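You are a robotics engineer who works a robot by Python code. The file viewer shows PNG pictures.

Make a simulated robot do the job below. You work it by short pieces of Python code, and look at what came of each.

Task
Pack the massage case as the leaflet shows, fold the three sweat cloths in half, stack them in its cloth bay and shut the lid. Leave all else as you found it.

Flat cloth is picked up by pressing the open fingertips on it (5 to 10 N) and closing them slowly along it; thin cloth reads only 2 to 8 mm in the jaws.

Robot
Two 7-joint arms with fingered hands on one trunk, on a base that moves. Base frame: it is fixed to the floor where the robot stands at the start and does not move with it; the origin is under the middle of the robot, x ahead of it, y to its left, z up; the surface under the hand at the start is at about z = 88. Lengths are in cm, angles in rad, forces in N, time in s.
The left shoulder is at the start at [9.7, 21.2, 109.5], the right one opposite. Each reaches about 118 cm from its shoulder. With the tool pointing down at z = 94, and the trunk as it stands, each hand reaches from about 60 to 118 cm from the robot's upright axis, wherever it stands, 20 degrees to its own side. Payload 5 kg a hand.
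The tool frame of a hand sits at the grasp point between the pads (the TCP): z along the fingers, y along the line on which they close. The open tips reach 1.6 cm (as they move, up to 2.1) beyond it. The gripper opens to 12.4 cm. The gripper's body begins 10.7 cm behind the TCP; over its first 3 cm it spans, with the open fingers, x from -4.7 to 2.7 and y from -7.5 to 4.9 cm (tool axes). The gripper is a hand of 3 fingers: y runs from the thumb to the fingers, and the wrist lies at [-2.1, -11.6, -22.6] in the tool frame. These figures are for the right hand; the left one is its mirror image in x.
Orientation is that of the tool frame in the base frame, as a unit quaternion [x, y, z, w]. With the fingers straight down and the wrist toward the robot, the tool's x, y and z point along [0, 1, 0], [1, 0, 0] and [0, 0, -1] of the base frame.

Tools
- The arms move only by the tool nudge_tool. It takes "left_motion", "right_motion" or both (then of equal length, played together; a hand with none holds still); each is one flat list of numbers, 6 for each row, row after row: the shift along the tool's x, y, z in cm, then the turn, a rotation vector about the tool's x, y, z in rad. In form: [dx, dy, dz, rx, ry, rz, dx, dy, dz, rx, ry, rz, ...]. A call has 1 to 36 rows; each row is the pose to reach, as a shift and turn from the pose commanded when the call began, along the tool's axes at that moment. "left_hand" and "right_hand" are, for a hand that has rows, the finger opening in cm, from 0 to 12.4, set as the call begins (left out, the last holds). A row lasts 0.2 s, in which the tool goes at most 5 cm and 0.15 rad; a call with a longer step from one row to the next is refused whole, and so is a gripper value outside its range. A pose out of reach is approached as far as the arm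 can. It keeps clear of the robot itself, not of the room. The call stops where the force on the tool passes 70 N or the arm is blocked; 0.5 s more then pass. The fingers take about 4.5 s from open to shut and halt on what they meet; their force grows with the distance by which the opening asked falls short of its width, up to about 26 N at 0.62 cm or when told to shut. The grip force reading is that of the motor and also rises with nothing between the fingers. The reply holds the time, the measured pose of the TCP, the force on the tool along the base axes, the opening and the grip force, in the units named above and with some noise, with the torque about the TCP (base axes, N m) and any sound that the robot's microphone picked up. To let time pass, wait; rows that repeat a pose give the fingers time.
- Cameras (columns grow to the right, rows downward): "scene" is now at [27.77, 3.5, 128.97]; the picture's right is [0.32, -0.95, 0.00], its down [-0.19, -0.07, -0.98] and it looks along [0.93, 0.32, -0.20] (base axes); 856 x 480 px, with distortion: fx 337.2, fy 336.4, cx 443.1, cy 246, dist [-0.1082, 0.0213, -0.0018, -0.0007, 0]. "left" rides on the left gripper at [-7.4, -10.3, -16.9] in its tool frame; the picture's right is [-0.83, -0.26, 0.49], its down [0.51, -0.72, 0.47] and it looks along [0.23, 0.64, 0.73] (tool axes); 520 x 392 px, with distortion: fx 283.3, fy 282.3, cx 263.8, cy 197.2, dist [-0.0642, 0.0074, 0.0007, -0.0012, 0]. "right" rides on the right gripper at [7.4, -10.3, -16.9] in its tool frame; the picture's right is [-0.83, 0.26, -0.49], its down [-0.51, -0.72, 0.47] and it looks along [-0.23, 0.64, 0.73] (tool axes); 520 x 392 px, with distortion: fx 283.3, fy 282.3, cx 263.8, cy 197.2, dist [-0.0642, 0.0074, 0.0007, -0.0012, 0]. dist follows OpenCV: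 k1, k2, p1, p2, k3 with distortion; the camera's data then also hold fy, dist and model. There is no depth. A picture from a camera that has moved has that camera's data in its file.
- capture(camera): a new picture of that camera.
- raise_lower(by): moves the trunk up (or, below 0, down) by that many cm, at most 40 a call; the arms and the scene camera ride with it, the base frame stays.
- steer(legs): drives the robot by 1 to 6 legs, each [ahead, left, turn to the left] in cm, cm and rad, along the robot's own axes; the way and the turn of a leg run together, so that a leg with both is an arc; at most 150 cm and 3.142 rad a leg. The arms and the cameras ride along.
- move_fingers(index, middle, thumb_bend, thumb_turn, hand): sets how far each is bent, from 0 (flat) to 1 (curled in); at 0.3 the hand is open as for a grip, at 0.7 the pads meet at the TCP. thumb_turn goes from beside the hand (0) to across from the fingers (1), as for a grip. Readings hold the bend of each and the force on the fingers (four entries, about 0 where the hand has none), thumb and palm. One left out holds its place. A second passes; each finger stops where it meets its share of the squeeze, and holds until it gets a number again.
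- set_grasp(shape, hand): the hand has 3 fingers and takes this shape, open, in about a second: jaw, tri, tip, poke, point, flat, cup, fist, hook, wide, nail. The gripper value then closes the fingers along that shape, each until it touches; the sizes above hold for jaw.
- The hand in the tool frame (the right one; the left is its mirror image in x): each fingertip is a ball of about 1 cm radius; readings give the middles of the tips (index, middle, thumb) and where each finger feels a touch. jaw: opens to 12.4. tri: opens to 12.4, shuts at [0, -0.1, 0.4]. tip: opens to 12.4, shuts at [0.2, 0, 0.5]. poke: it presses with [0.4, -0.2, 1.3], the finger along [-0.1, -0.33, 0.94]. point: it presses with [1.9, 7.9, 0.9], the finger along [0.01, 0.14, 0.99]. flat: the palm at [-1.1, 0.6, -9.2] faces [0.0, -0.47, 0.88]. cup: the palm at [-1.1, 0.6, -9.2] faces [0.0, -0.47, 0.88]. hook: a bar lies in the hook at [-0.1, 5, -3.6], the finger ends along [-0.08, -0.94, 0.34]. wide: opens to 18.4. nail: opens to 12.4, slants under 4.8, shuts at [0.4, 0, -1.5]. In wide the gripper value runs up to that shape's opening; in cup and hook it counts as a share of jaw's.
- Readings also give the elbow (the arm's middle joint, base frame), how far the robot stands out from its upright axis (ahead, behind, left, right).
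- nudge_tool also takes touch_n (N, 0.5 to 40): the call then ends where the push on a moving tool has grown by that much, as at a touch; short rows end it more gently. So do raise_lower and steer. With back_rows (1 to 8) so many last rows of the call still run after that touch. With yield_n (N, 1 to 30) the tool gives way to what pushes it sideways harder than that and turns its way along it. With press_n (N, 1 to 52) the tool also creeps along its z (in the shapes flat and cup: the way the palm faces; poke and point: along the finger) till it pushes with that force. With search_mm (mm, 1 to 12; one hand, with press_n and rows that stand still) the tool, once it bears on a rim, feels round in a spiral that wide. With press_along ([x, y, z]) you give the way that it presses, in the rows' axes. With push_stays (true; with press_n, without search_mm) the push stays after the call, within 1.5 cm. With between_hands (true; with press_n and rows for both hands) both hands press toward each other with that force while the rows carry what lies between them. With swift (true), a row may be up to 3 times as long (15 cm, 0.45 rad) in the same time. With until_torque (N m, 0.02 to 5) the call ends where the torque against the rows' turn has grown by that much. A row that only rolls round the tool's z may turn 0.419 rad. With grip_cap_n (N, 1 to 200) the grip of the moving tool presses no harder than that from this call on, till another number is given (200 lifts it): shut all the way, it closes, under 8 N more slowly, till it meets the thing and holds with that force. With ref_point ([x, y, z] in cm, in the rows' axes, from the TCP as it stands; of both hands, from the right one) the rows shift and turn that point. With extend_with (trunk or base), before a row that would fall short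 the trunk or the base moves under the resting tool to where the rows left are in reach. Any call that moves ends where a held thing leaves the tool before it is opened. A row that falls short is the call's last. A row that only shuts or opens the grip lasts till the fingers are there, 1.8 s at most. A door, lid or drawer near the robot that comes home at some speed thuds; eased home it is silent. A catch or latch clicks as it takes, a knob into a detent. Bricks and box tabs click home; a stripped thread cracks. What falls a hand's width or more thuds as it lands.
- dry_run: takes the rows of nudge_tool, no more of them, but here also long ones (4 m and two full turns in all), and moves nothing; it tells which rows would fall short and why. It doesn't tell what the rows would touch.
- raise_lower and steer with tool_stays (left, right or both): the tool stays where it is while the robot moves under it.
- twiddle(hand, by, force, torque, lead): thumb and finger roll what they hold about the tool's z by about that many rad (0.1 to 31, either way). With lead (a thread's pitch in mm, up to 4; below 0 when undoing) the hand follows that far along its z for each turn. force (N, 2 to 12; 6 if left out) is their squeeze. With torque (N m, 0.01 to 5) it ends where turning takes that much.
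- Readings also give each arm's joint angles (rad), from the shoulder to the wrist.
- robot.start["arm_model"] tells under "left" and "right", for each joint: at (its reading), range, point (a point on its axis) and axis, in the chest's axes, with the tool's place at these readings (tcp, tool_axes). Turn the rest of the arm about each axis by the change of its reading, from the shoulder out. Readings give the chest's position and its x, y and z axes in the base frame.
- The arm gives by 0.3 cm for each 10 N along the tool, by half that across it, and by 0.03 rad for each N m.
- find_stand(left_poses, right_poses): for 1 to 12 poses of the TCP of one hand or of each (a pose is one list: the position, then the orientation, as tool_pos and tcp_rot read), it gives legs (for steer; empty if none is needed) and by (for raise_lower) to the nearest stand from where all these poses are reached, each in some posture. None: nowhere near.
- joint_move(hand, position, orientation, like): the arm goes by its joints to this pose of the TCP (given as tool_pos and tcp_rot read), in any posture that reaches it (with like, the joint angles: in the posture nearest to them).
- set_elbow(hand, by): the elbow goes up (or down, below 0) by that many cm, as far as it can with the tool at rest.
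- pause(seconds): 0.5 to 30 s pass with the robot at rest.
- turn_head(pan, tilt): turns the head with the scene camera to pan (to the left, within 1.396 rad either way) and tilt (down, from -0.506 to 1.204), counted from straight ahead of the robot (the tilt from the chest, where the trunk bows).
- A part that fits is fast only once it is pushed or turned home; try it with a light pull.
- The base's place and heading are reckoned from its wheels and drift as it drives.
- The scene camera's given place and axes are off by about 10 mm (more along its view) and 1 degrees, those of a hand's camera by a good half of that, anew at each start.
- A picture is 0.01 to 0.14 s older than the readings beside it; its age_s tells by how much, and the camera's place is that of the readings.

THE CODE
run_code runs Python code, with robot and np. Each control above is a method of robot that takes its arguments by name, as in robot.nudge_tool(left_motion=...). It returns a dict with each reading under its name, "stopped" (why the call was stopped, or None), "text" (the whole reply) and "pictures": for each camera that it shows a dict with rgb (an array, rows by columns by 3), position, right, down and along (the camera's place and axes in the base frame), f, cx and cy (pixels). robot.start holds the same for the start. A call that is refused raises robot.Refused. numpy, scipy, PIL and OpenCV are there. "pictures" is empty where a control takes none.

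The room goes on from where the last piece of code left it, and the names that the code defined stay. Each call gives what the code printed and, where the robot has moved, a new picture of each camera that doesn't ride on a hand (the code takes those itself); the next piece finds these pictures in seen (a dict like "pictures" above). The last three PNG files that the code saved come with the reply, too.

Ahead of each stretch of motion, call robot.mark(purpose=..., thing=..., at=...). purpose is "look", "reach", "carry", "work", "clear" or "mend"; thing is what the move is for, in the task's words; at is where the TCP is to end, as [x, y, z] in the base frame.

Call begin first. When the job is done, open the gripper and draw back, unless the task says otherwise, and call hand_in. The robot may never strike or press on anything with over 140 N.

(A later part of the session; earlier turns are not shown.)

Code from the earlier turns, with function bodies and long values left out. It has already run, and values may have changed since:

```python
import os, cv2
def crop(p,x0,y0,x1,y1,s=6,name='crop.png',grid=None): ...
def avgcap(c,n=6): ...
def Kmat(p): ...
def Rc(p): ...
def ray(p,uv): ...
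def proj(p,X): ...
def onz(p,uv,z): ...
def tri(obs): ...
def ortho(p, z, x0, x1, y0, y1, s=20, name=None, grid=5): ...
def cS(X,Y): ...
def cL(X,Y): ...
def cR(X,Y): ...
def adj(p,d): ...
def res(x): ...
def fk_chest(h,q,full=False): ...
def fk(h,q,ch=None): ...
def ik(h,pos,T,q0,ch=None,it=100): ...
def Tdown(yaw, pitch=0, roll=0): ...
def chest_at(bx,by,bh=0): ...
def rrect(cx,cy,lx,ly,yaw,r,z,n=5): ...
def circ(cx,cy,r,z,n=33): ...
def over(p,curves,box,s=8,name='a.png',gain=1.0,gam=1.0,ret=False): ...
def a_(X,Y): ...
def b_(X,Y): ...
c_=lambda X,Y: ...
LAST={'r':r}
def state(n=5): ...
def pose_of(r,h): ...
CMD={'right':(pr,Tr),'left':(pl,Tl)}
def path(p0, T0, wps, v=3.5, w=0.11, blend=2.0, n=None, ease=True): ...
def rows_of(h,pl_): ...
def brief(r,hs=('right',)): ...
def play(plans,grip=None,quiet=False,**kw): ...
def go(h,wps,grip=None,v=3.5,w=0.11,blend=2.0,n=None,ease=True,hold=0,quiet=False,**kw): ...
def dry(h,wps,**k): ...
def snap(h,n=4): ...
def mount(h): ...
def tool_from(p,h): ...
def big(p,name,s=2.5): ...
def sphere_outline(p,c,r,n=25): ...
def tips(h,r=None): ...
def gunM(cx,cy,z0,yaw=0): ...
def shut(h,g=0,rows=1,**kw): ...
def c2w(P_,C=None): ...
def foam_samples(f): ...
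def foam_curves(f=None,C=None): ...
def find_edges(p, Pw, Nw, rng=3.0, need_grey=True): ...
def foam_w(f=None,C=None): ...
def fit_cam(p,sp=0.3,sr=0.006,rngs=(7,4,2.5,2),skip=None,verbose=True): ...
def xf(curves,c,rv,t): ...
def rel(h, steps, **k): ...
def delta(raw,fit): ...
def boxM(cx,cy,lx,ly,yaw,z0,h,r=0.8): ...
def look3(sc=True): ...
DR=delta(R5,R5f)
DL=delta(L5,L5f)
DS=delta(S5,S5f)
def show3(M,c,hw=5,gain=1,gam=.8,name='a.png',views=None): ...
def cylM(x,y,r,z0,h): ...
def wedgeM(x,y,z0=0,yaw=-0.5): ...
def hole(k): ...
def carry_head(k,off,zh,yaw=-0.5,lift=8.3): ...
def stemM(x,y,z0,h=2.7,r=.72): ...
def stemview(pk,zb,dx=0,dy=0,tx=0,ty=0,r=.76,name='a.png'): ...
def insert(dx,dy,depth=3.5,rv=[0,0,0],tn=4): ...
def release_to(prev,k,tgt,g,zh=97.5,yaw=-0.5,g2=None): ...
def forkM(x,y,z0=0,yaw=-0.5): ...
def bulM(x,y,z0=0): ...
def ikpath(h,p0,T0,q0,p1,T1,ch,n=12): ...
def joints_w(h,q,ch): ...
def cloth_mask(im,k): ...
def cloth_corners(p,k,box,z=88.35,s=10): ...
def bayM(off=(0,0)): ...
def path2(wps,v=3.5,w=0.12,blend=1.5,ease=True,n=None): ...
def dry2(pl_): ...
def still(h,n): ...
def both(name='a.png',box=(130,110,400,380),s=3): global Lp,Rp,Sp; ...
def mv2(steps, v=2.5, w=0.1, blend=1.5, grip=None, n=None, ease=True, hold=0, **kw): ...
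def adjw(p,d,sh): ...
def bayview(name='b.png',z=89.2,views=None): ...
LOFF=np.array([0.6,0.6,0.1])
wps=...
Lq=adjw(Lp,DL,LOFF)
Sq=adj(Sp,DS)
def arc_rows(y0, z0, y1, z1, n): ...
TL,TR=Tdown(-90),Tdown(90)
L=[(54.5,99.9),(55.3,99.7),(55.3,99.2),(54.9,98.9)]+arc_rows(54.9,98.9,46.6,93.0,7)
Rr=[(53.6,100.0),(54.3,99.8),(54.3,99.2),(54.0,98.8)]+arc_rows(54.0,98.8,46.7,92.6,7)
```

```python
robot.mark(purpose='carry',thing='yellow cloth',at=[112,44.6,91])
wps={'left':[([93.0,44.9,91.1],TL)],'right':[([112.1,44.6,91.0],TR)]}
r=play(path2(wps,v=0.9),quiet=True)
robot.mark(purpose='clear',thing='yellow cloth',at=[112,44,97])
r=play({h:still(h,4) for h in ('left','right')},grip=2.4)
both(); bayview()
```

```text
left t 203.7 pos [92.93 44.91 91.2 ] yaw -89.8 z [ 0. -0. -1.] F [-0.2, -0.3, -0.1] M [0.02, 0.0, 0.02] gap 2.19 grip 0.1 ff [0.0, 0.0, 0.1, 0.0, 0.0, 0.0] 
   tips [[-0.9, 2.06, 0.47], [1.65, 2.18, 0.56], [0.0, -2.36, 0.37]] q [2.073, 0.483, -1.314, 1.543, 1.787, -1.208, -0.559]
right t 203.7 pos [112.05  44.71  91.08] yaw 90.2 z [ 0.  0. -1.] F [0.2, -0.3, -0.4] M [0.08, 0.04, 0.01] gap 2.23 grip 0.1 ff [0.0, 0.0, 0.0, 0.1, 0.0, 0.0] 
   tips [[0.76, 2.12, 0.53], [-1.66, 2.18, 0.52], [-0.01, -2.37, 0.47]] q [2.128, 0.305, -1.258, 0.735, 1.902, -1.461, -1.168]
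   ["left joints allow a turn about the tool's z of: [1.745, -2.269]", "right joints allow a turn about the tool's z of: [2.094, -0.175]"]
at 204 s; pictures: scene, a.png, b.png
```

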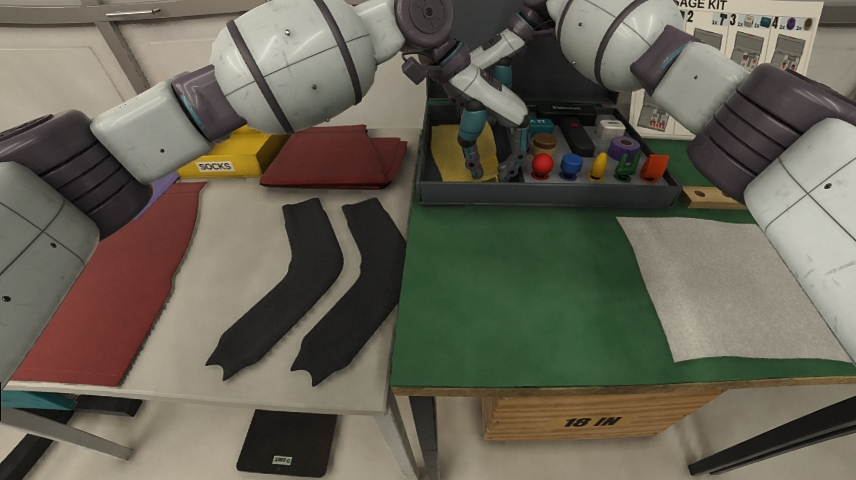

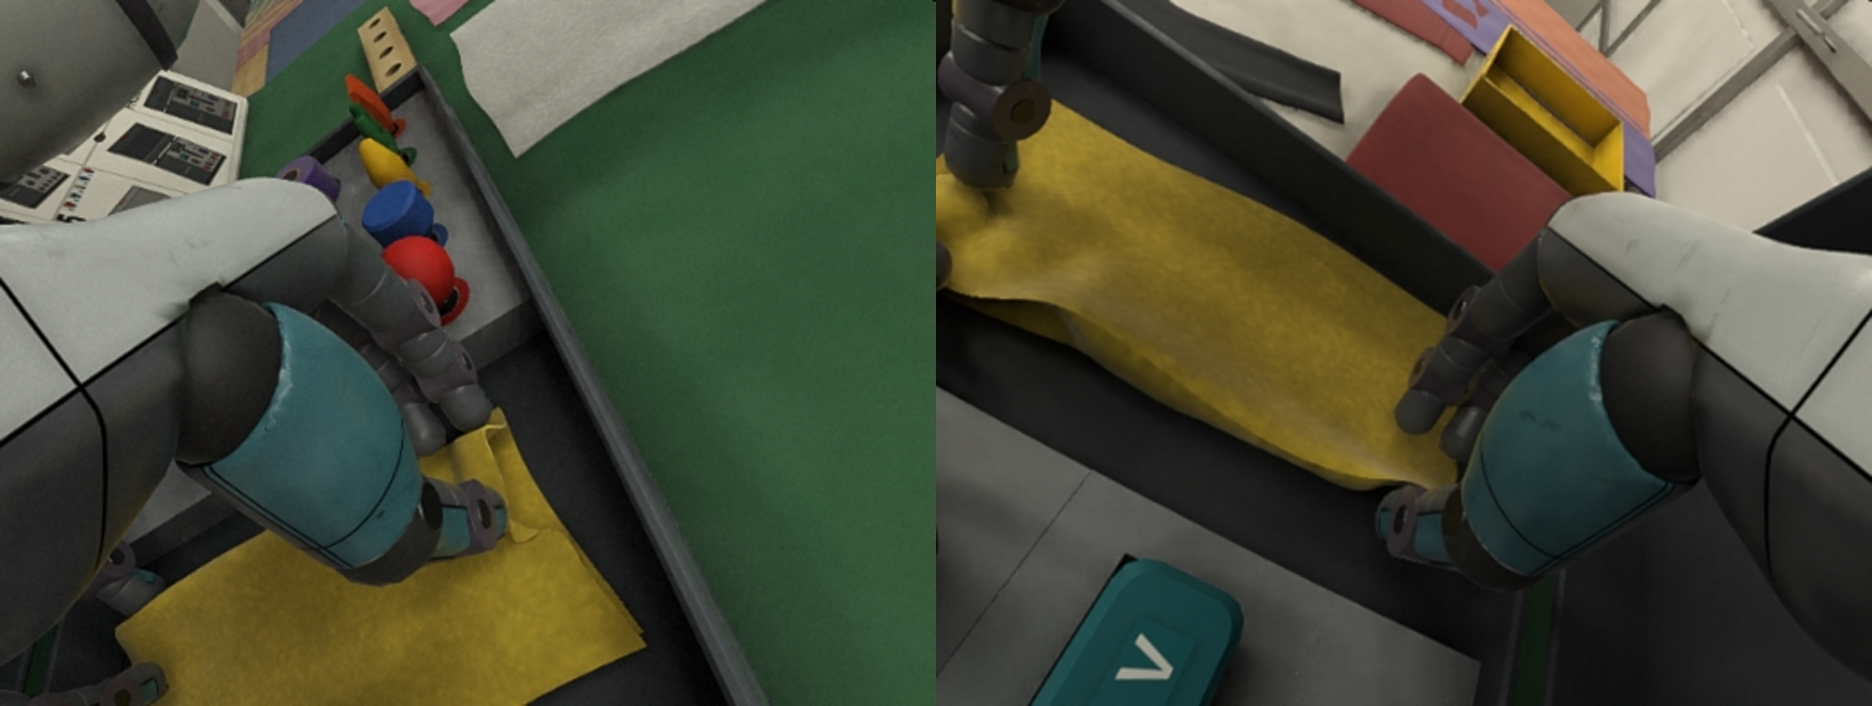

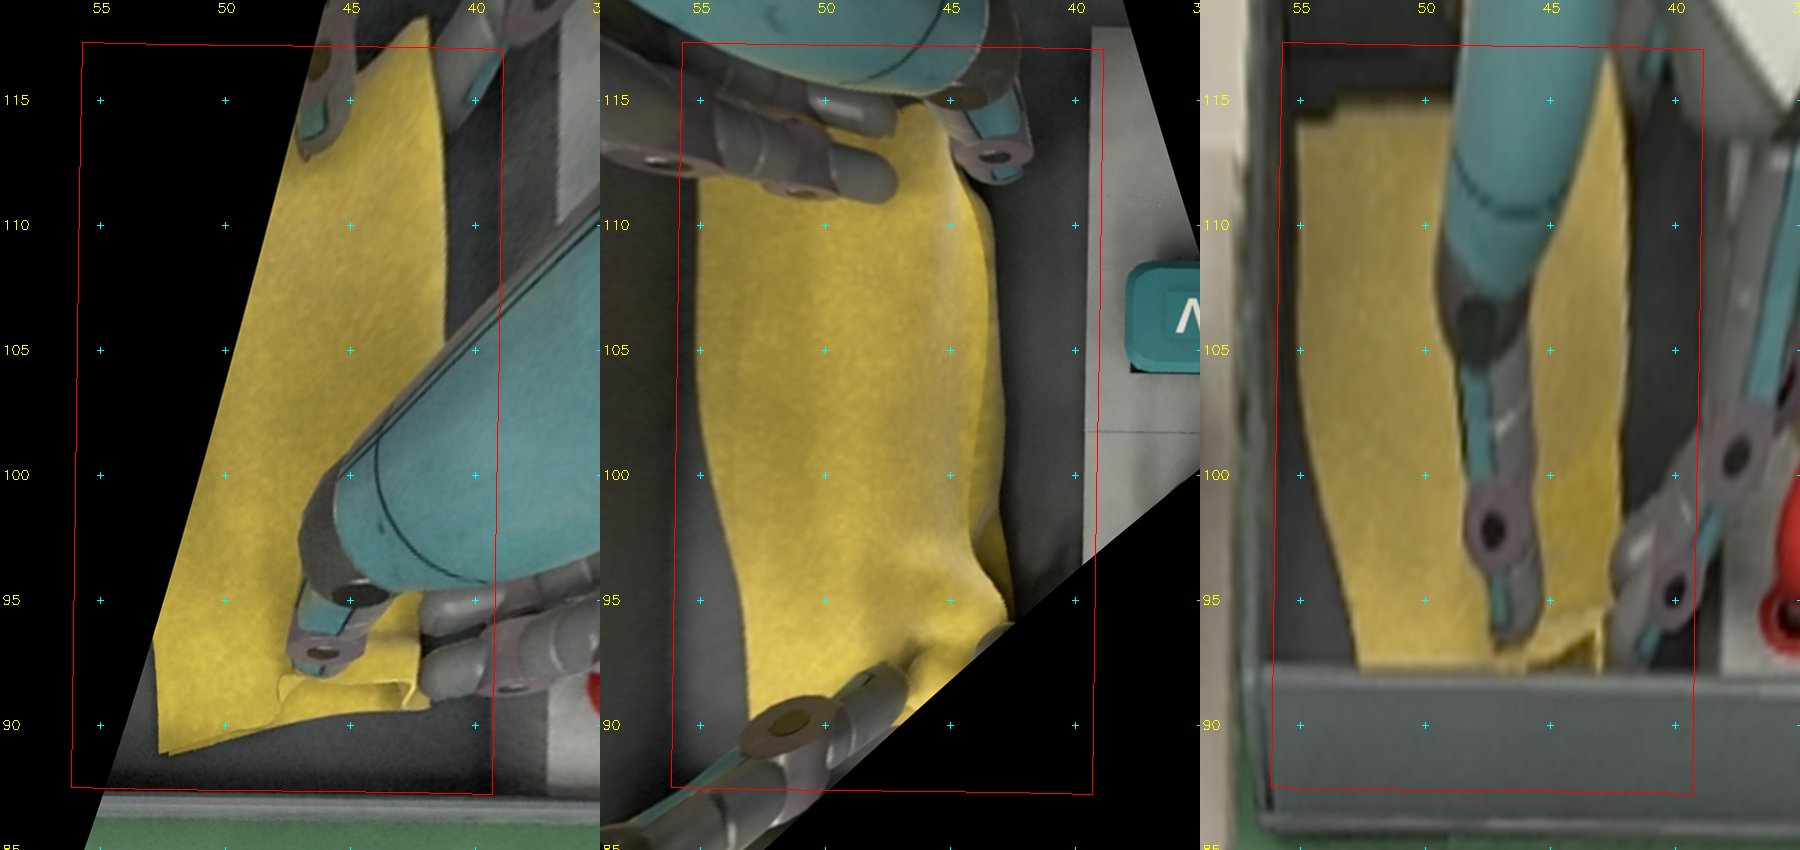

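```python
r=mv2([{'left':[0,0,3],'right':[0,-0.7,3]},{'left':[-1,0.5,9],'right':[-2,-1,9]}],v=2,blend=1)
both(); bayview()
```

```text
left t 205.6 pos [ 91.9   45.4  100.18] yaw -89.9 z [ 0. -0. -1.] F [-0.2, -0.3, -0.7] M [0.01, -0.01, 0.01] gap 2.19 grip 0.1 ff [0.0, 0.0, 0.0, 0.0, 0.1, 0.1] 
   tips [[-0.9, 2.06, 0.47], [1.65, 2.18, 0.56], [0.0, -2.36, 0.37]] q [2.173, 0.483, -1.269, 1.545, 1.855, -1.292, -0.508]
right t 205.6 pos [110.11  43.67 100.04] yaw 90.2 z [ 0.  0. -1.] F [0.1, -0.4, -0.1] M [0.08, 0.02, 0.0] gap 2.21 grip 0.1 ff [0.1, 0.1, 0.1, 0.1, 0.1, 0.0] 
   tips [[0.76, 2.12, 0.53], [-1.66, 2.18, 0.52], [-0.01, -2.37, 0.47]] q [2.218, 0.353, -1.248, 0.815, 1.934, -1.529, -1.077]
   ["left joints allow a turn about the tool's z of: [1.92, -2.443]", "right joints allow a turn about the tool's z of: [2.269, -0.349]"]
at 206 s; pictures: scene, a.png, b.png
```

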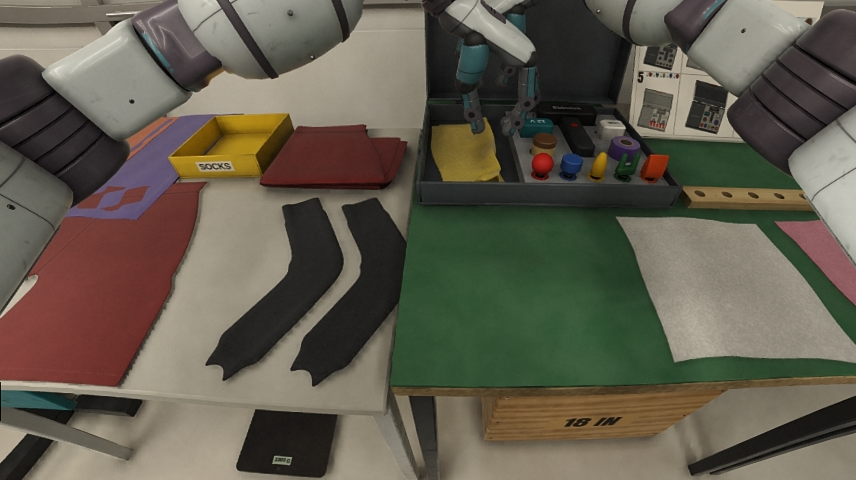

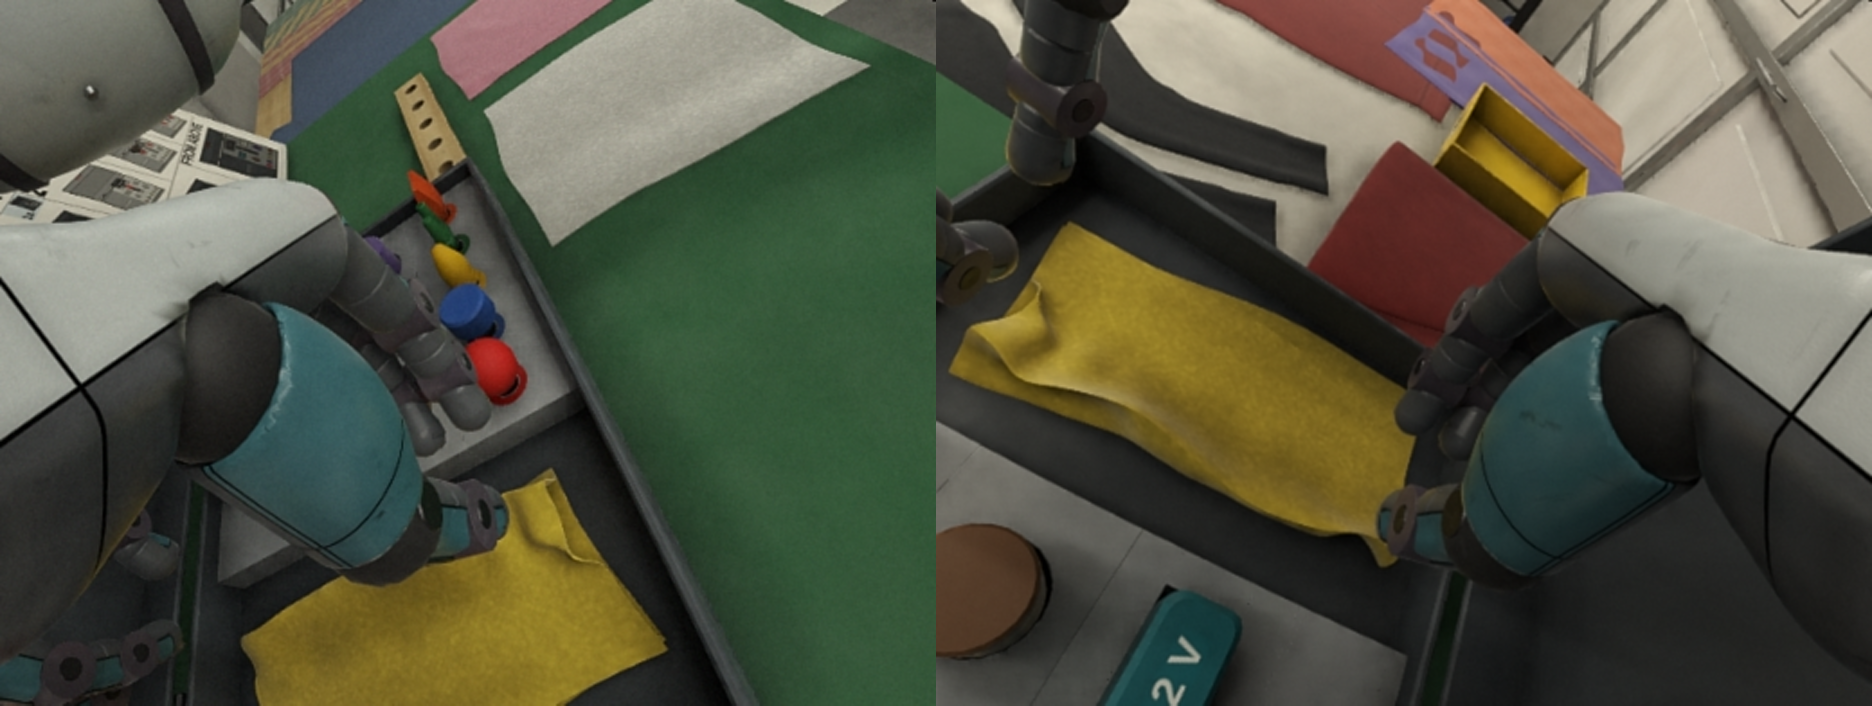

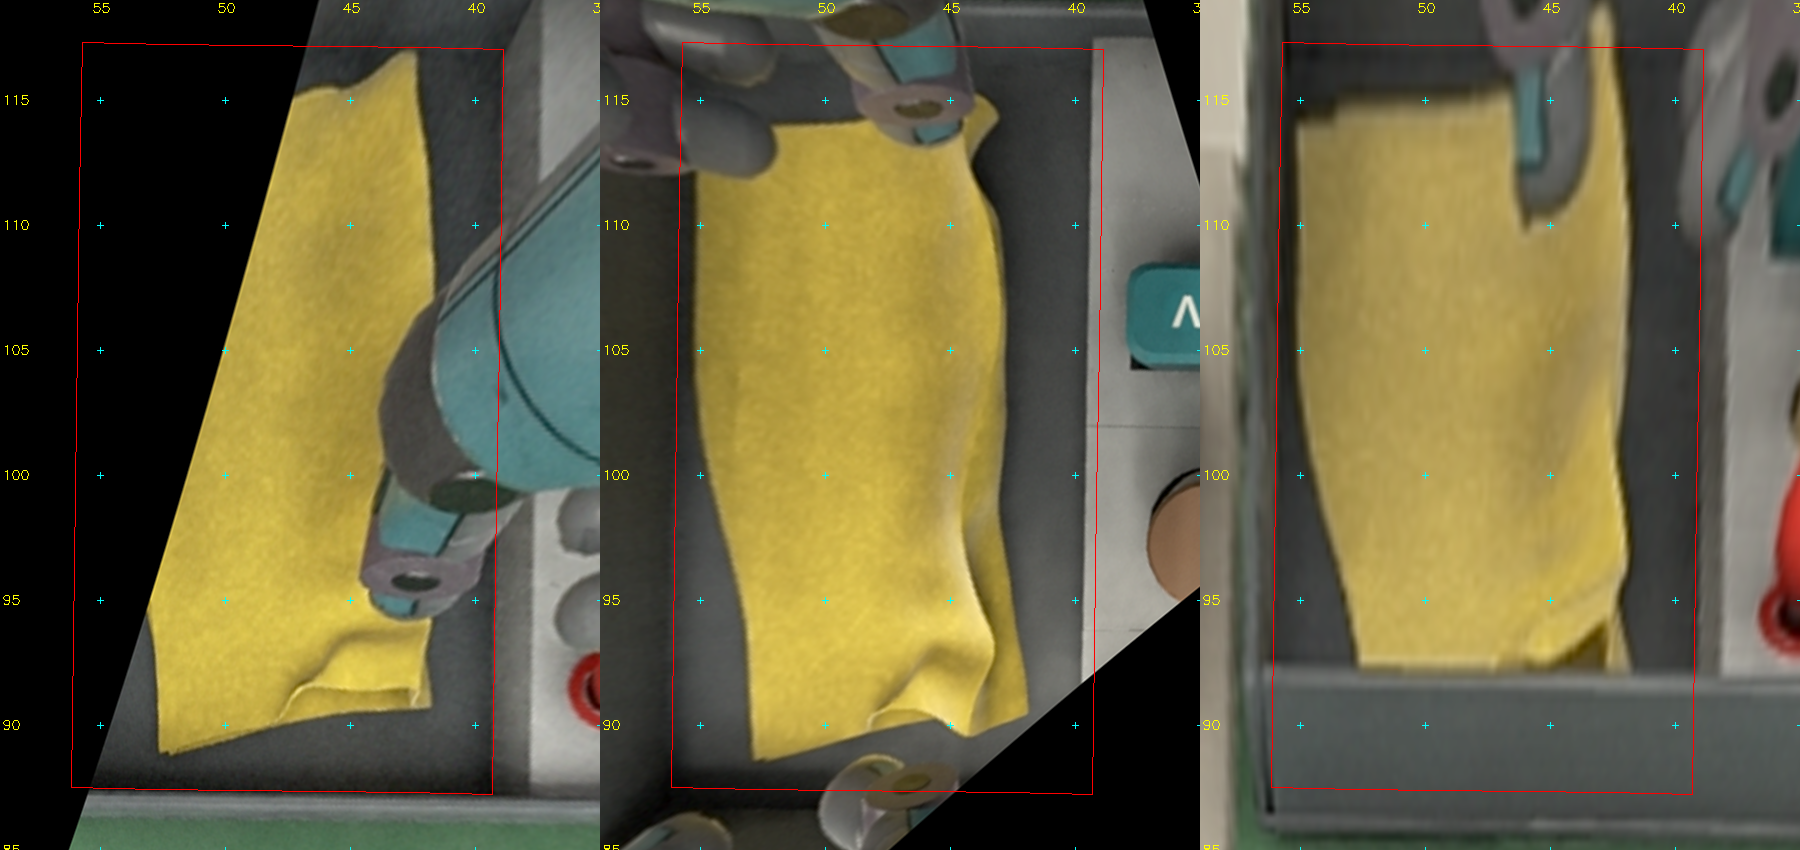

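```python
crop(Lp,270,250,385,375,9,'a.png',10); crop(Rp,0,115,110,235,9,'b.png',10)
Lq=adjw(Lp,DL,LOFF); Rq=adj(Rp,DR)
```

```text
at 206 s; pictures: a.png, b.png
```

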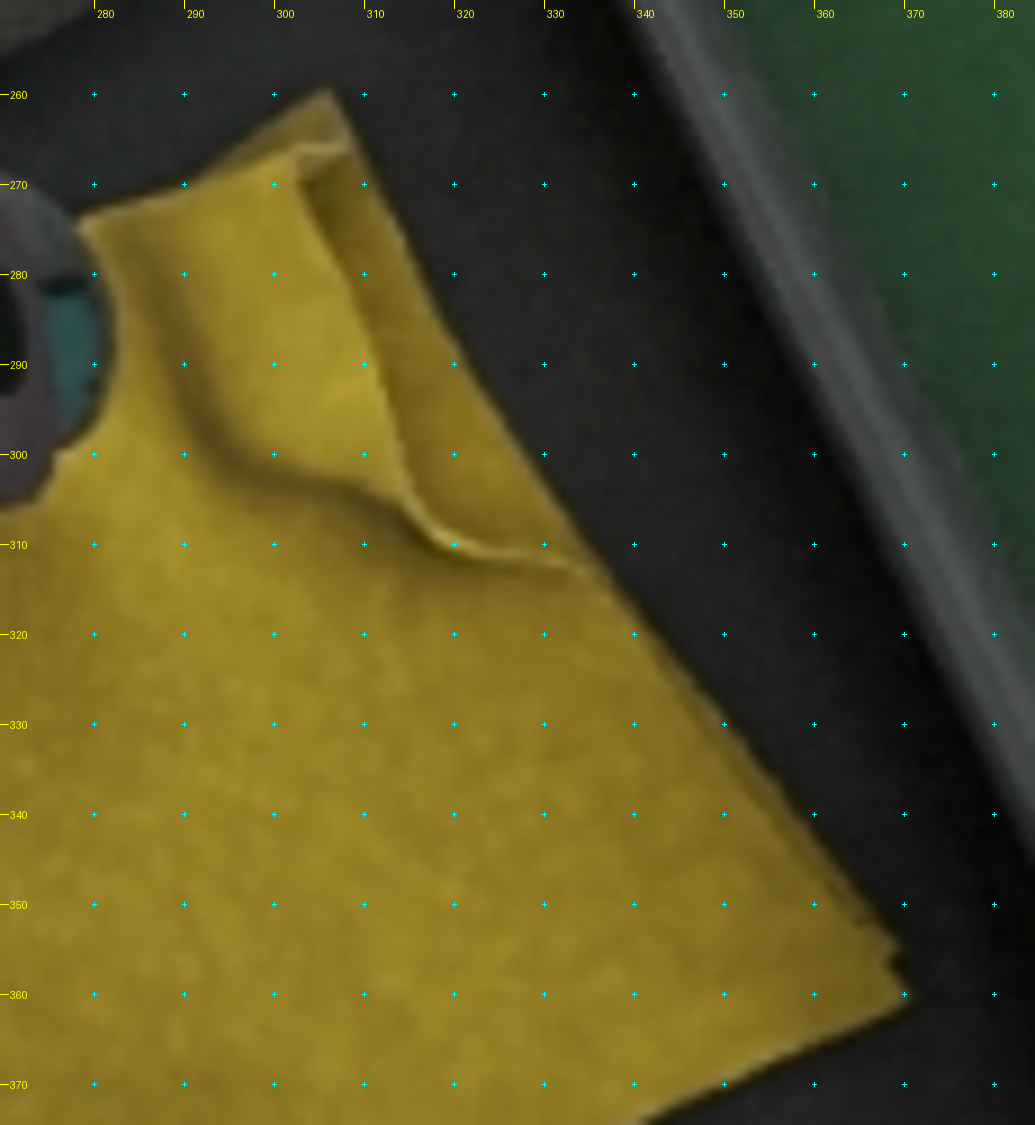

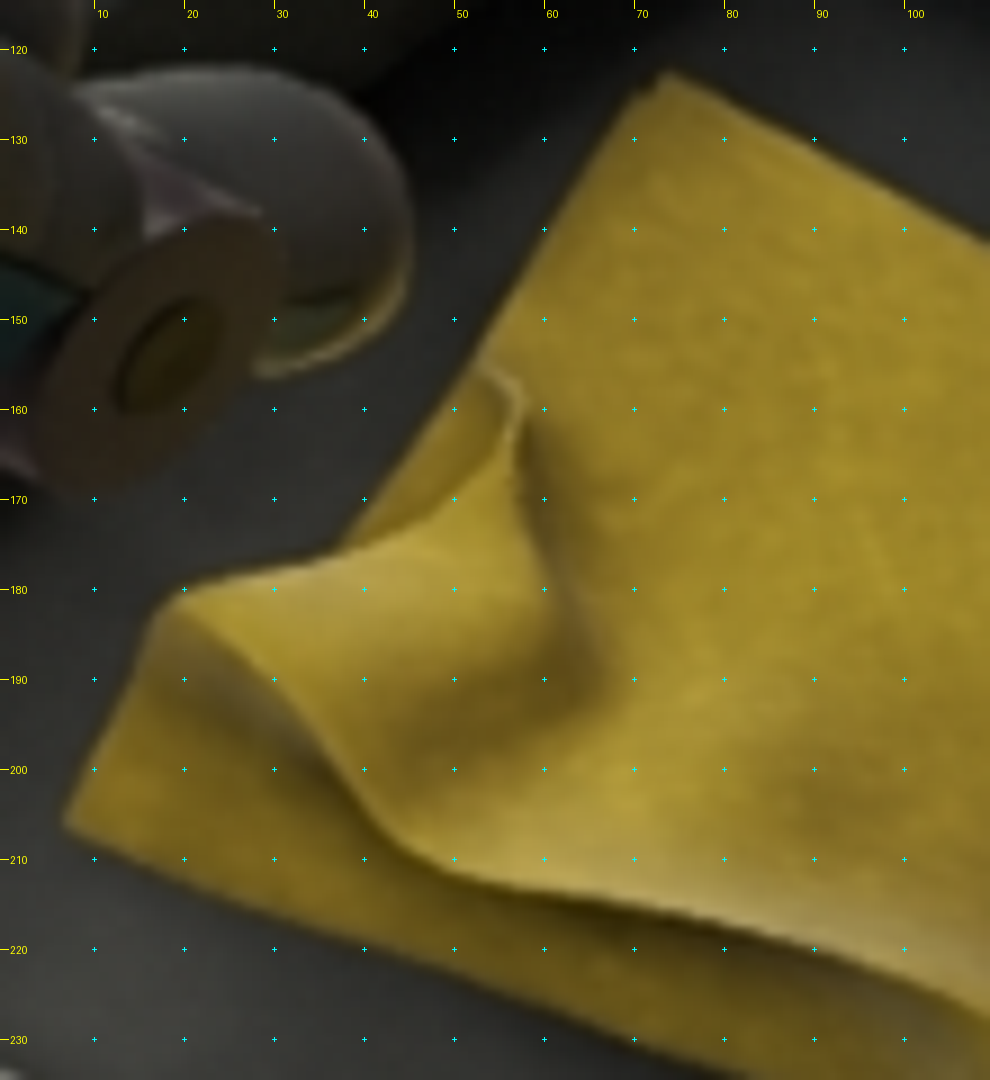

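```python
print(CMD)
p=robot.capture(camera='scene')
from PIL import Image
Image.fromarray(p['pictures']['scene']['rgb']).resize((1712,960)).save('a.png')
print(p['text'])
```

```text
{'right': (array([110.11,  43.67, 100.04]), array([[-1., -0.,  0.],
       [-0.,  1.,  0.],
       [-0., -0., -1.]])), 'left': (array([ 91.9 ,  45.4 , 100.18]), array([[ 1.,  0.,  0.],
       [ 0., -1., -0.],
       [ 0.,  0., -1.]]))}
taken
at 206 s; pictures: a.png
```

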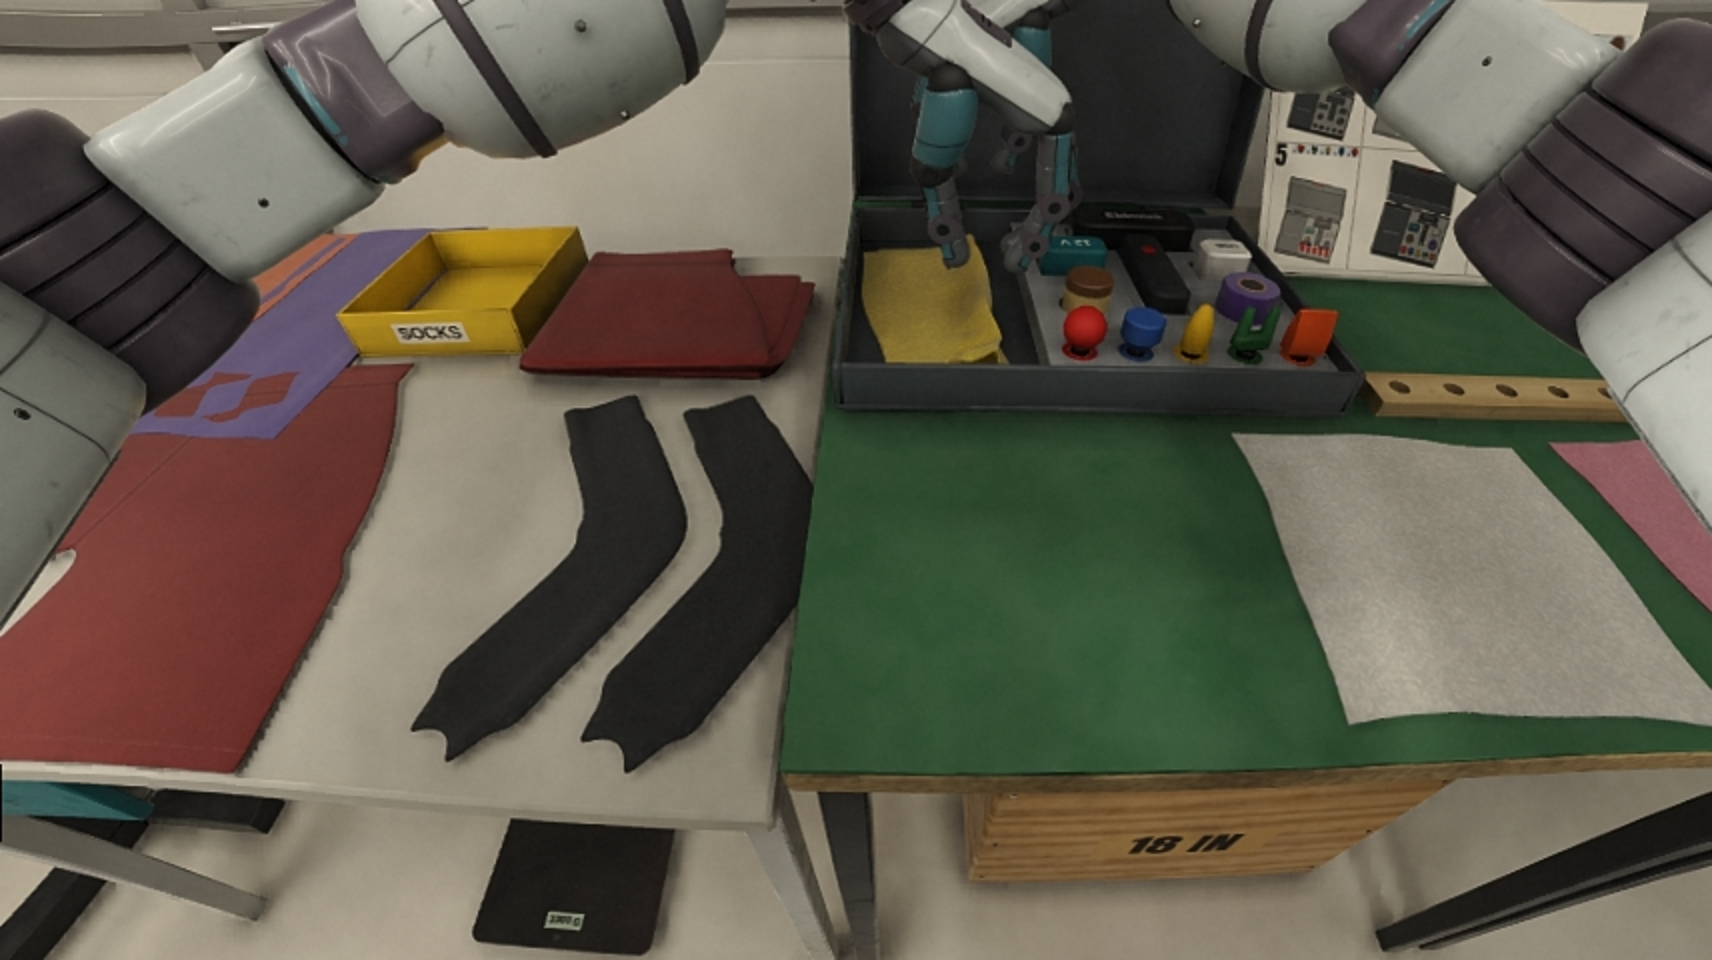

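```python
Sp=avgcap('scene',4)
C,cen,A=cloth_corners(adj(Sp,DS),'grey',(55,86,-3,30)); print(C,cen,A)
r=LAST['r']; print([l for l in r['text'].split('\n') if l.startswith(('robot x','trunk','stands','chest'))])
by=51.8
wps={'left':[(np.array([84,46.5,101.0]),None),(np.array([61.2,by-2.0,97.0]),Tdown(-94))],
     'right':[(np.array([102,45,101.0]),None),(np.array([80.6,by-3.8,97.0]),Tdown(86))]}
pl_=path2(wps,v=4.0,w=0.12,blend=3)
dry2(pl_)
print(LOFF)
```

```text
[[83.7 24.3]
 [82.2 -0.6]
 [58.   2.5]
 [58.5 26.3]] [70.76 12.53] 629.9100000000001
['trunk travel left (down, up): [-28.7, 27.6]', 'robot x, y, heading: [16.23, 51.76, -0.008]', 'stands out: [101.0, 30.0, 49.0, 43.0]', 'chest position: [24.3, 51.99, 110.96]', 'chest axes: [[0.8133, -0.0038, -0.5818], [0.0046, 1.0, 0.0], [0.5818, -0.0027, 0.8133]]']
10 every row is in reach
left fingertips at the last pose, as now bent (base frame): [[60.2, 47.8, 96.5], [62.7, 47.5, 96.5], [61.4, 52.1, 96.6]]
right fingertips at the last pose, as now bent (base frame): [[79.9, 50.2, 96.6], [82.3, 50.1, 96.6], [80.4, 45.8, 96.7]]
[0.6 0.6 0.1]
at 206 s; pictures: scene
```

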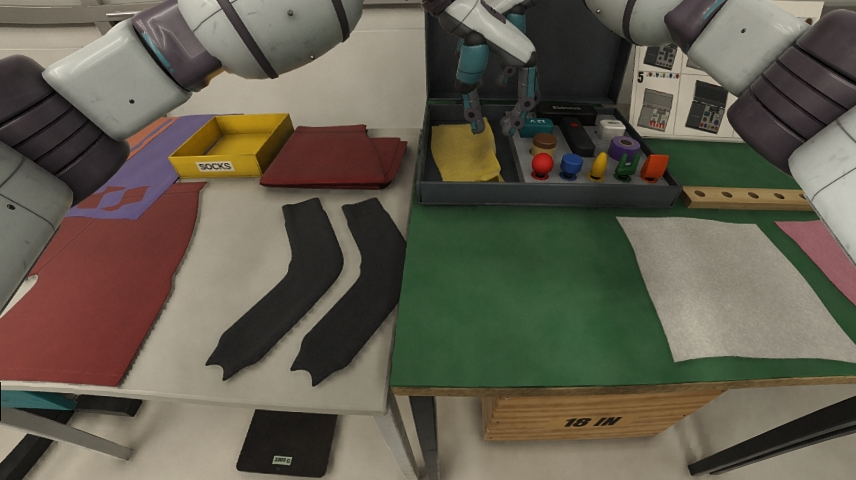

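```python
robot.mark(purpose='reach',thing='grey sweat cloth',at=[80.5,12.9,89.6])
wps={'left':[(np.array([84,46.8,101.0]),None),(np.array([61.0,by-1.2,96.0]),Tdown(-94))],
     'right':[(np.array([100,45.5,101.0]),None),(np.array([87,47.5,99.0]),None),(np.array([80.5,by-3.1,96.0]),Tdown(86))]}
pl_=path2(wps,v=3.8,w=0.12,blend=2.5)
r=play(pl_,grip=6.5)
if not r['stopped']:
    r=robot.steer(legs=[[0.3,-35.8,0.008]]); LAST['r']=r
    for h in ('left','right'): CMD[h]=pose_of(r,h)
    print([l for l in r['text'].split('\n') if l.startswith(('robot x','trunk','stands','chest'))]); brief(r,('left','right'))
    both()
```

```text
left t 208.2 pos [60.98 50.57 96.05] yaw -93.8 z [-0. -0. -1.] F [0.0, -0.2, -0.4] M [0.0, 0.03, 0.01] gap 6.23 grip 0.0 ff [0.0, 0.0, 0.0, 0.0, 0.0, 0.1] 
   tips [[-0.91, 4.22, 0.56], [1.6, 4.23, 0.49], [-0.08, -4.3, 0.34]] q [2.135, 0.81, -1.264, 2.395, 1.765, -1.129, -0.038]
right t 208.2 pos [80.46 48.78 96.08] yaw 85.8 z [ 0.  0. -1.] F [0.1, -0.5, -0.1] M [0.11, 0.04, 0.02] gap 6.1 grip 0.0 ff [0.0, 0.1, 0.0, 0.0, 0.1, 0.0] 
   tips [[0.9, 4.25, 0.51], [-1.63, 4.2, 0.58], [0.04, -4.34, 0.38]] q [2.124, 0.796, -1.292, 1.972, 1.827, -1.185, -0.346]
   ["left joints allow a turn about the tool's z of: [3.316, -0.349]", "right joints allow a turn about the tool's z of: [3.316, -2.793]"]
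['trunk travel left (down, up): [-28.7, 27.6]', 'robot x, y, heading: [16.2, 16.16, -0.011]', 'stands out: [71.0, 30.0, 62.0, 62.0]', 'chest position: [24.32, 16.13, 110.97]', 'chest axes: [[0.8133, -0.0105, -0.5818], [0.0137, 0.9999, 0.0011], [0.5817, -0.0088, 0.8133]]']
left t 211.7 pos [61.01 14.38 96.07] yaw -94.4 z [-0. -0. -1.] F [-0.2, -0.4, -0.5] M [0.02, -0.01, 0.01] gap 6.23 grip 0.2 ff [0.0, 0.0, 0.0, 0.0, 0.0, 0.0] 
   tips [[-0.91, 4.22, 0.56], [1.6, 4.23, 0.49], [-0.08, -4.3, 0.34]] q [2.135, 0.808, -1.265, 2.393, 1.766, -1.131, -0.04]
right t 211.7 pos [80.42 12.41 96.04] yaw 85.3 z [ 0.    0.01 -1.  ] F [-0.1, -0.5, -0.2] M [0.08, 0.0, -0.01] gap 6.1 grip 0.0 ff [0.0, 0.0, 0.0, 0.0, 0.0, 0.1] 
   tips [[0.9, 4.25, 0.51], [-1.63, 4.2, 0.58], [0.04, -4.34, 0.38]] q [2.122, 0.796, -1.292, 1.97, 1.829, -1.187, -0.347]
at 212 s; pictures: scene, a.png
```

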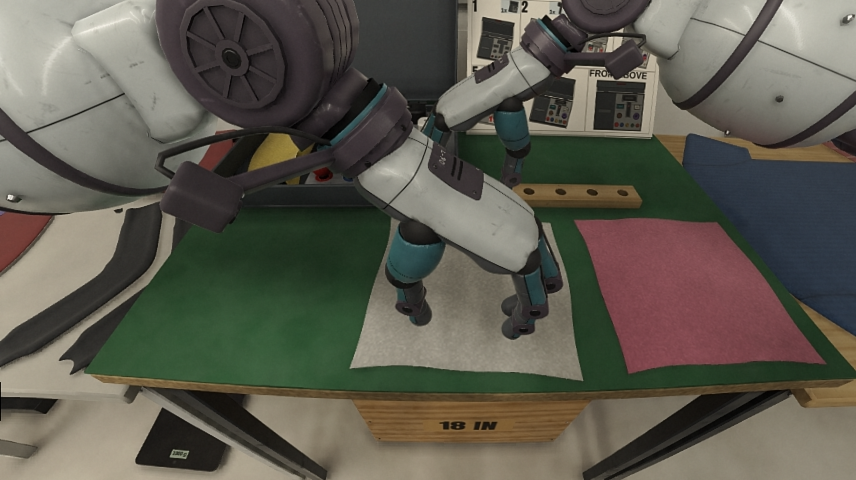

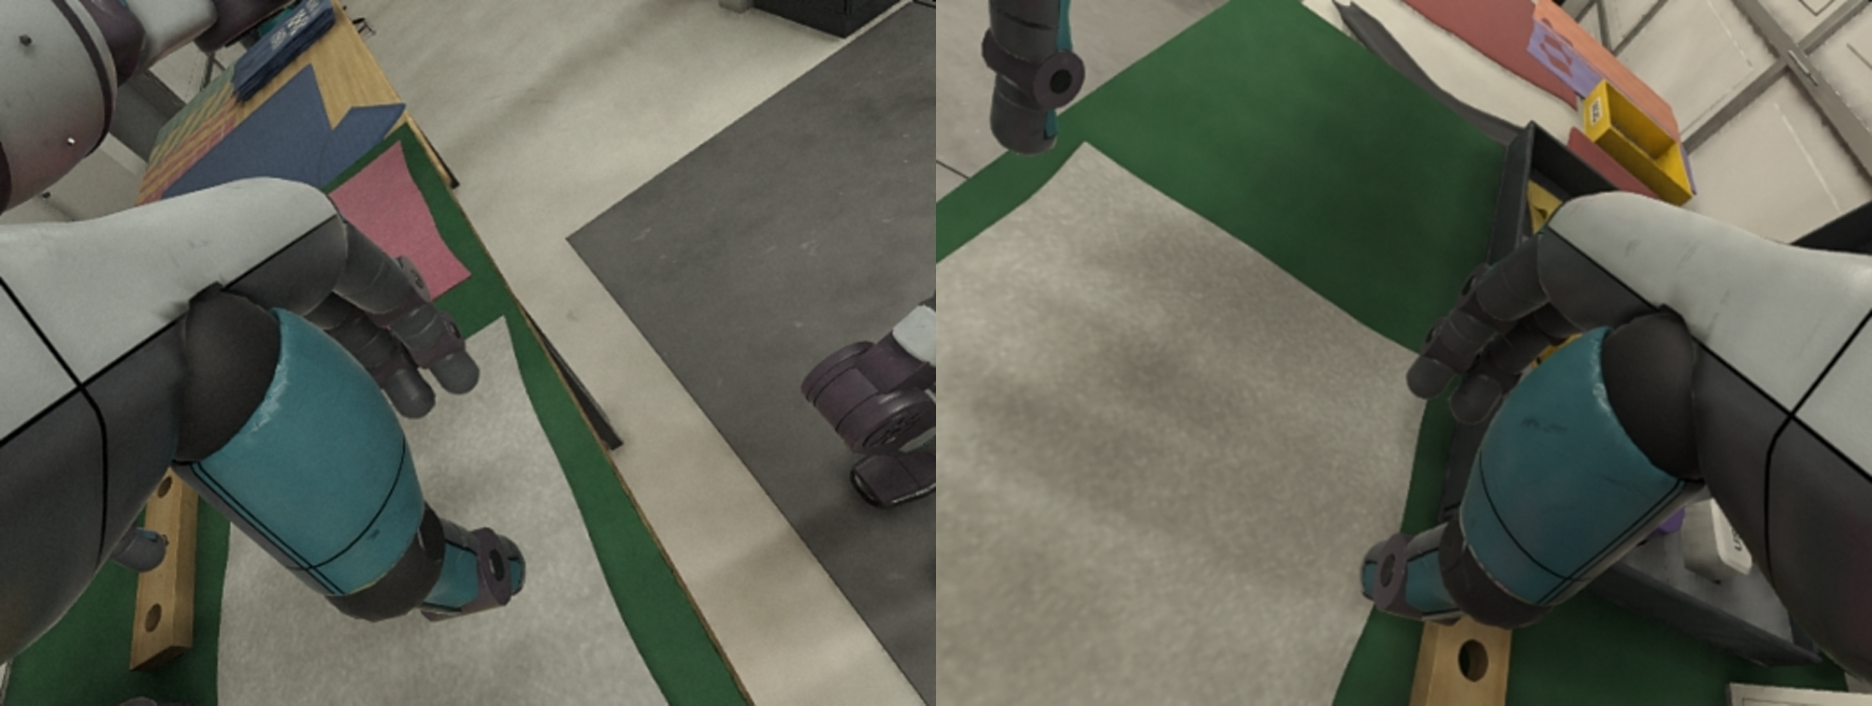

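```python
def matview(box,name='b.png',z=88.35,s=22,marks=()):
    ims=[]
    for p in (adjw(Lp,DL,LOFF),adj(Rp,DR),adj(Sp,DS)):
        im=ortho(p,z,*box,s,None,5)
        for m in marks: cv2.circle(im,(int((box[3]-m[1])*s),int((box[1]-m[0])*s)),4,(255,0,0),1)
        ims.append(im)
    Image.fromarray(np.hstack(ims)).save(name)
matview((55,86,-2,28),marks=[(83.7,24.4),(82.2,-0.5),(56.9,1.3),(58.6,26.3)],s=21)
print(cloth_corners(adj(Sp,DS),'pink',(55,86,-33,-2)))
print(LAST['r']['text'])
```

```text
(array([[ 82.5,  -4.8],
       [ 81.9, -29.2],
       [ 56.9, -28.8],
       [ 57.3,  -3.9]]), array([ 70.04, -16.97]), 622.45)
clock: 211.7
left_tool_pos: [61.01, 14.38, 96.07]
left_tcp_rot: [0.999, -0.038, -0.001, 0.001]
left_contact_force: [-0.2, -0.4, -0.5]
left_ft_torque: [0.02, -0.01, 0.01]
left_finger_gap: 6.23
left_grasp_force: 0.2
left_shape: jaw
left_bend: [0.49, 0.49, 0.5, 1.0]
left_finger forces: [0.0, 0.0, 0.0, 0.0, 0.0, 0.0]
left_fingertips: [[-0.91, 4.22, 0.56], [1.6, 4.23, 0.49], [-0.08, -4.3, 0.34]]
left_joint angles: [2.135, 0.808, -1.265, 2.393, 1.766, -1.131, -0.04]
left_elbow: [62.2, 69.1, 108.8]
right_tool_pos: [80.42, 12.41, 96.04]
right_tcp_rot: [0.041, 0.999, 0.003, 0.0]
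right_contact_force: [-0.1, -0.5, -0.2]
right_ft_torque: [0.08, 0.0, -0.01]
right_finger_gap: 6.1
right_grasp_force: 0.0
right_shape: jaw
right_bend: [0.49, 0.49, 0.5, 1.0]
right_finger forces: [0.0, 0.0, 0.0, 0.0, 0.0, 0.1]
right_fingertips: [[0.9, 4.25, 0.51], [-1.63, 4.2, 0.58], [0.04, -4.34, 0.38]]
right_joint angles: [2.122, 0.796, -1.292, 1.97, 1.829, -1.187, -0.347]
right_elbow: [61.1, -37.2, 108.29]
trunk travel left (down, up): [-28.7, 27.6]
robot x, y, heading: [16.2, 16.16, -0.011]
stands out: [71.0, 30.0, 62.0, 62.0]
chest position: [24.32, 16.13, 110.97]
chest axes: [[0.8133, -0.0105, -0.5818], [0.0137, 0.9999, 0.0011], [0.5817, -0.0088, 0.8133]]
head pan, tilt: [0.0, 0.798]
at 212 s; pictures: b.png
```

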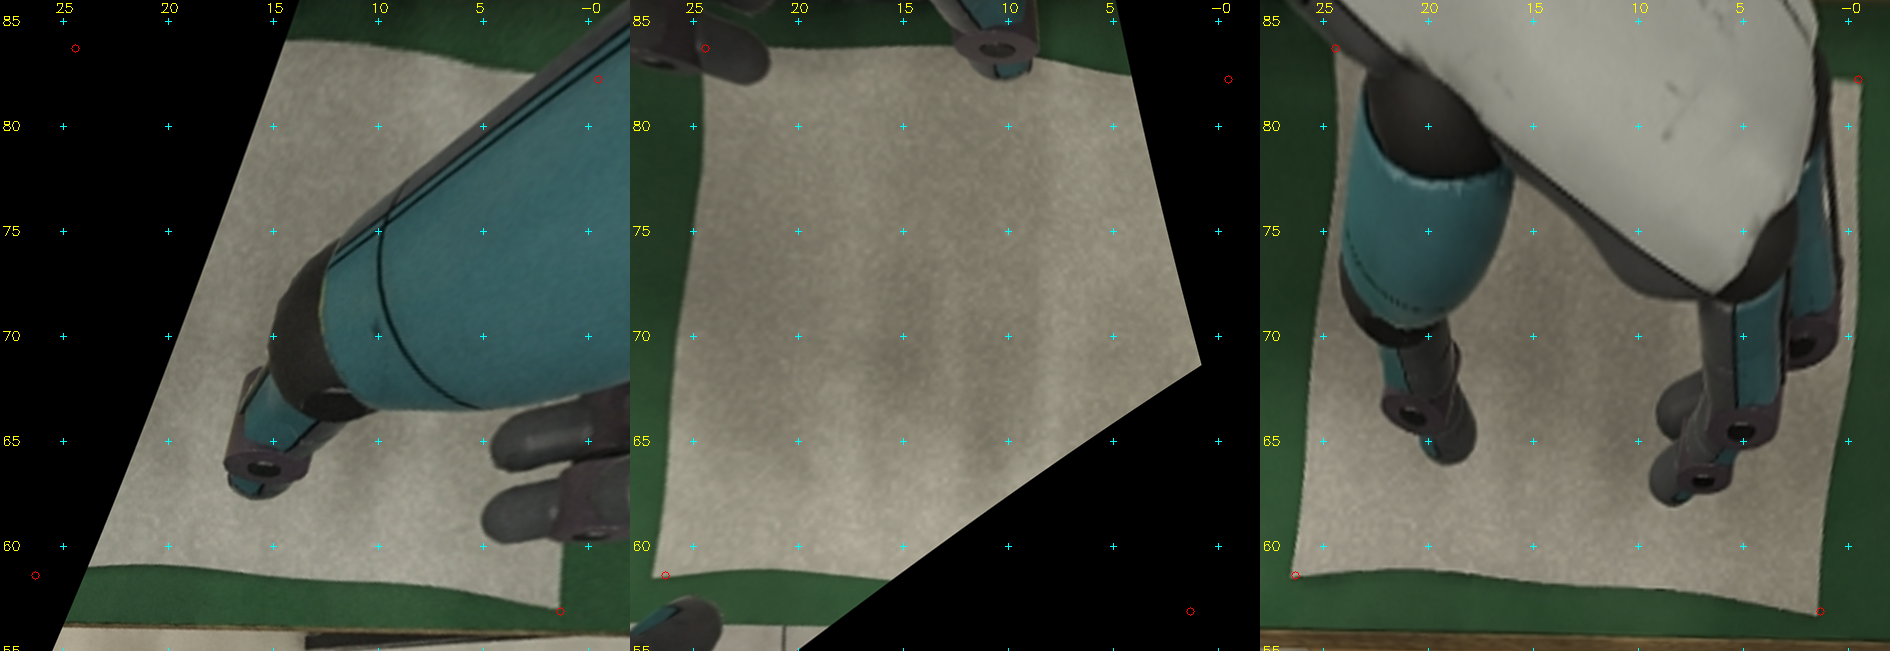

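```python
wps={'left':[(np.array([61.5,14.85,92.5]),Tdown(-94.5)),(np.array([61.5,14.85,89.9]),None)],
     'right':[(np.array([81.1,12.75,92.5]),Tdown(85.5)),(np.array([81.1,12.75,89.9]),None)]}
pl_=path2(wps,v=1.6,w=0.1,blend=0.7)
r=play(pl_,quiet=True)
robot.mark(purpose='work',thing='grey sweat cloth (pinch its middle line)',at=[81.1,12.75,89.3])
r=play({h:still(h,5) for h in ('left','right')},press_n=8)
if not r['stopped']:
    r=play({h:still(h,3) for h in ('left','right')},grip=3.2,press_n=8)
both()
```

```text
left t 215.4 pos [61.45 14.94 89.6 ] yaw -94.2 z [-0.   -0.01 -1.  ] F [-0.2, 0.3, 5.2] M [-0.01, -0.07, -0.01] gap 6.49 grip 0.0 ff [0.1, 0.4, 0.0, 0.0, 2.0, 0.0] 
   tips [[-0.85, 4.35, 0.41], [1.6, 4.23, 0.49], [-0.04, -4.41, 0.37]] q [2.023, 0.833, -1.326, 2.405, 1.634, -1.086, -0.082]
right t 215.4 pos [81.1  12.84 89.31] yaw 85.5 z [ 0.01  0.   -1.  ] F [-0.6, -0.2, 6.9] M [0.16, -0.01, 0.09] gap 6.44 grip 0.1 ff [0.0, 0.1, 0.0, 0.0, 0.0, 0.0] 
   tips [[0.92, 4.14, 0.4], [-1.63, 4.13, 0.36], [0.08, -4.37, 0.3]] q [2.035, 0.796, -1.333, 1.969, 1.747, -1.117, -0.387]
   ["left joints allow a turn about the tool's z of: [3.316, -0.349]", "right joints allow a turn about the tool's z of: [2.967, -2.793]", 'left_touch: [-, [0.91, 4.11, 1.58], [-0.46, -4.92, 1.5]]']
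left t 217.3 pos [61.39 14.93 89.44] yaw -94.4 z [-0.   -0.01 -1.  ] F [-0.6, -1.2, 9.2] M [0.01, -0.01, -0.01] gap 2.14 grip 3.0 ff [0.0, 0.0, 0.1, 0.0, 3.0, 0.0] 
   tips [[-0.74, 1.51, 0.35], [1.59, 1.64, 0.36], [-0.16, -1.37, 0.16]] q [2.018, 0.834, -1.326, 2.407, 1.63, -1.084, -0.082]
right t 217.3 pos [81.07 12.9  89.17] yaw 85.3 z [ 0.01  0.   -1.  ] F [1.6, 1.7, 9.0] M [0.16, 0.04, -0.01] gap 2.32 grip 3.2 ff [0.5, 0.1, 0.0, 0.1, 0.6, 0.0] 
   tips [[0.77, 1.46, 0.27], [-1.55, 1.92, 0.44], [0.03, -1.45, 0.12]] q [2.033, 0.796, -1.333, 1.97, 1.742, -1.115, -0.382]
   ["left joints allow a turn about the tool's z of: [3.316, -0.349]", "right joints allow a turn about the tool's z of: [2.967, -2.793]", 'left_touch: [-, -, [-0.55, -1.7, 1.35]]', 'right_touch: [[1.3, 1.52, 1.36], -, [0.61, -1.85, 1.41]]']
at 218 s; pictures: scene, a.png
```

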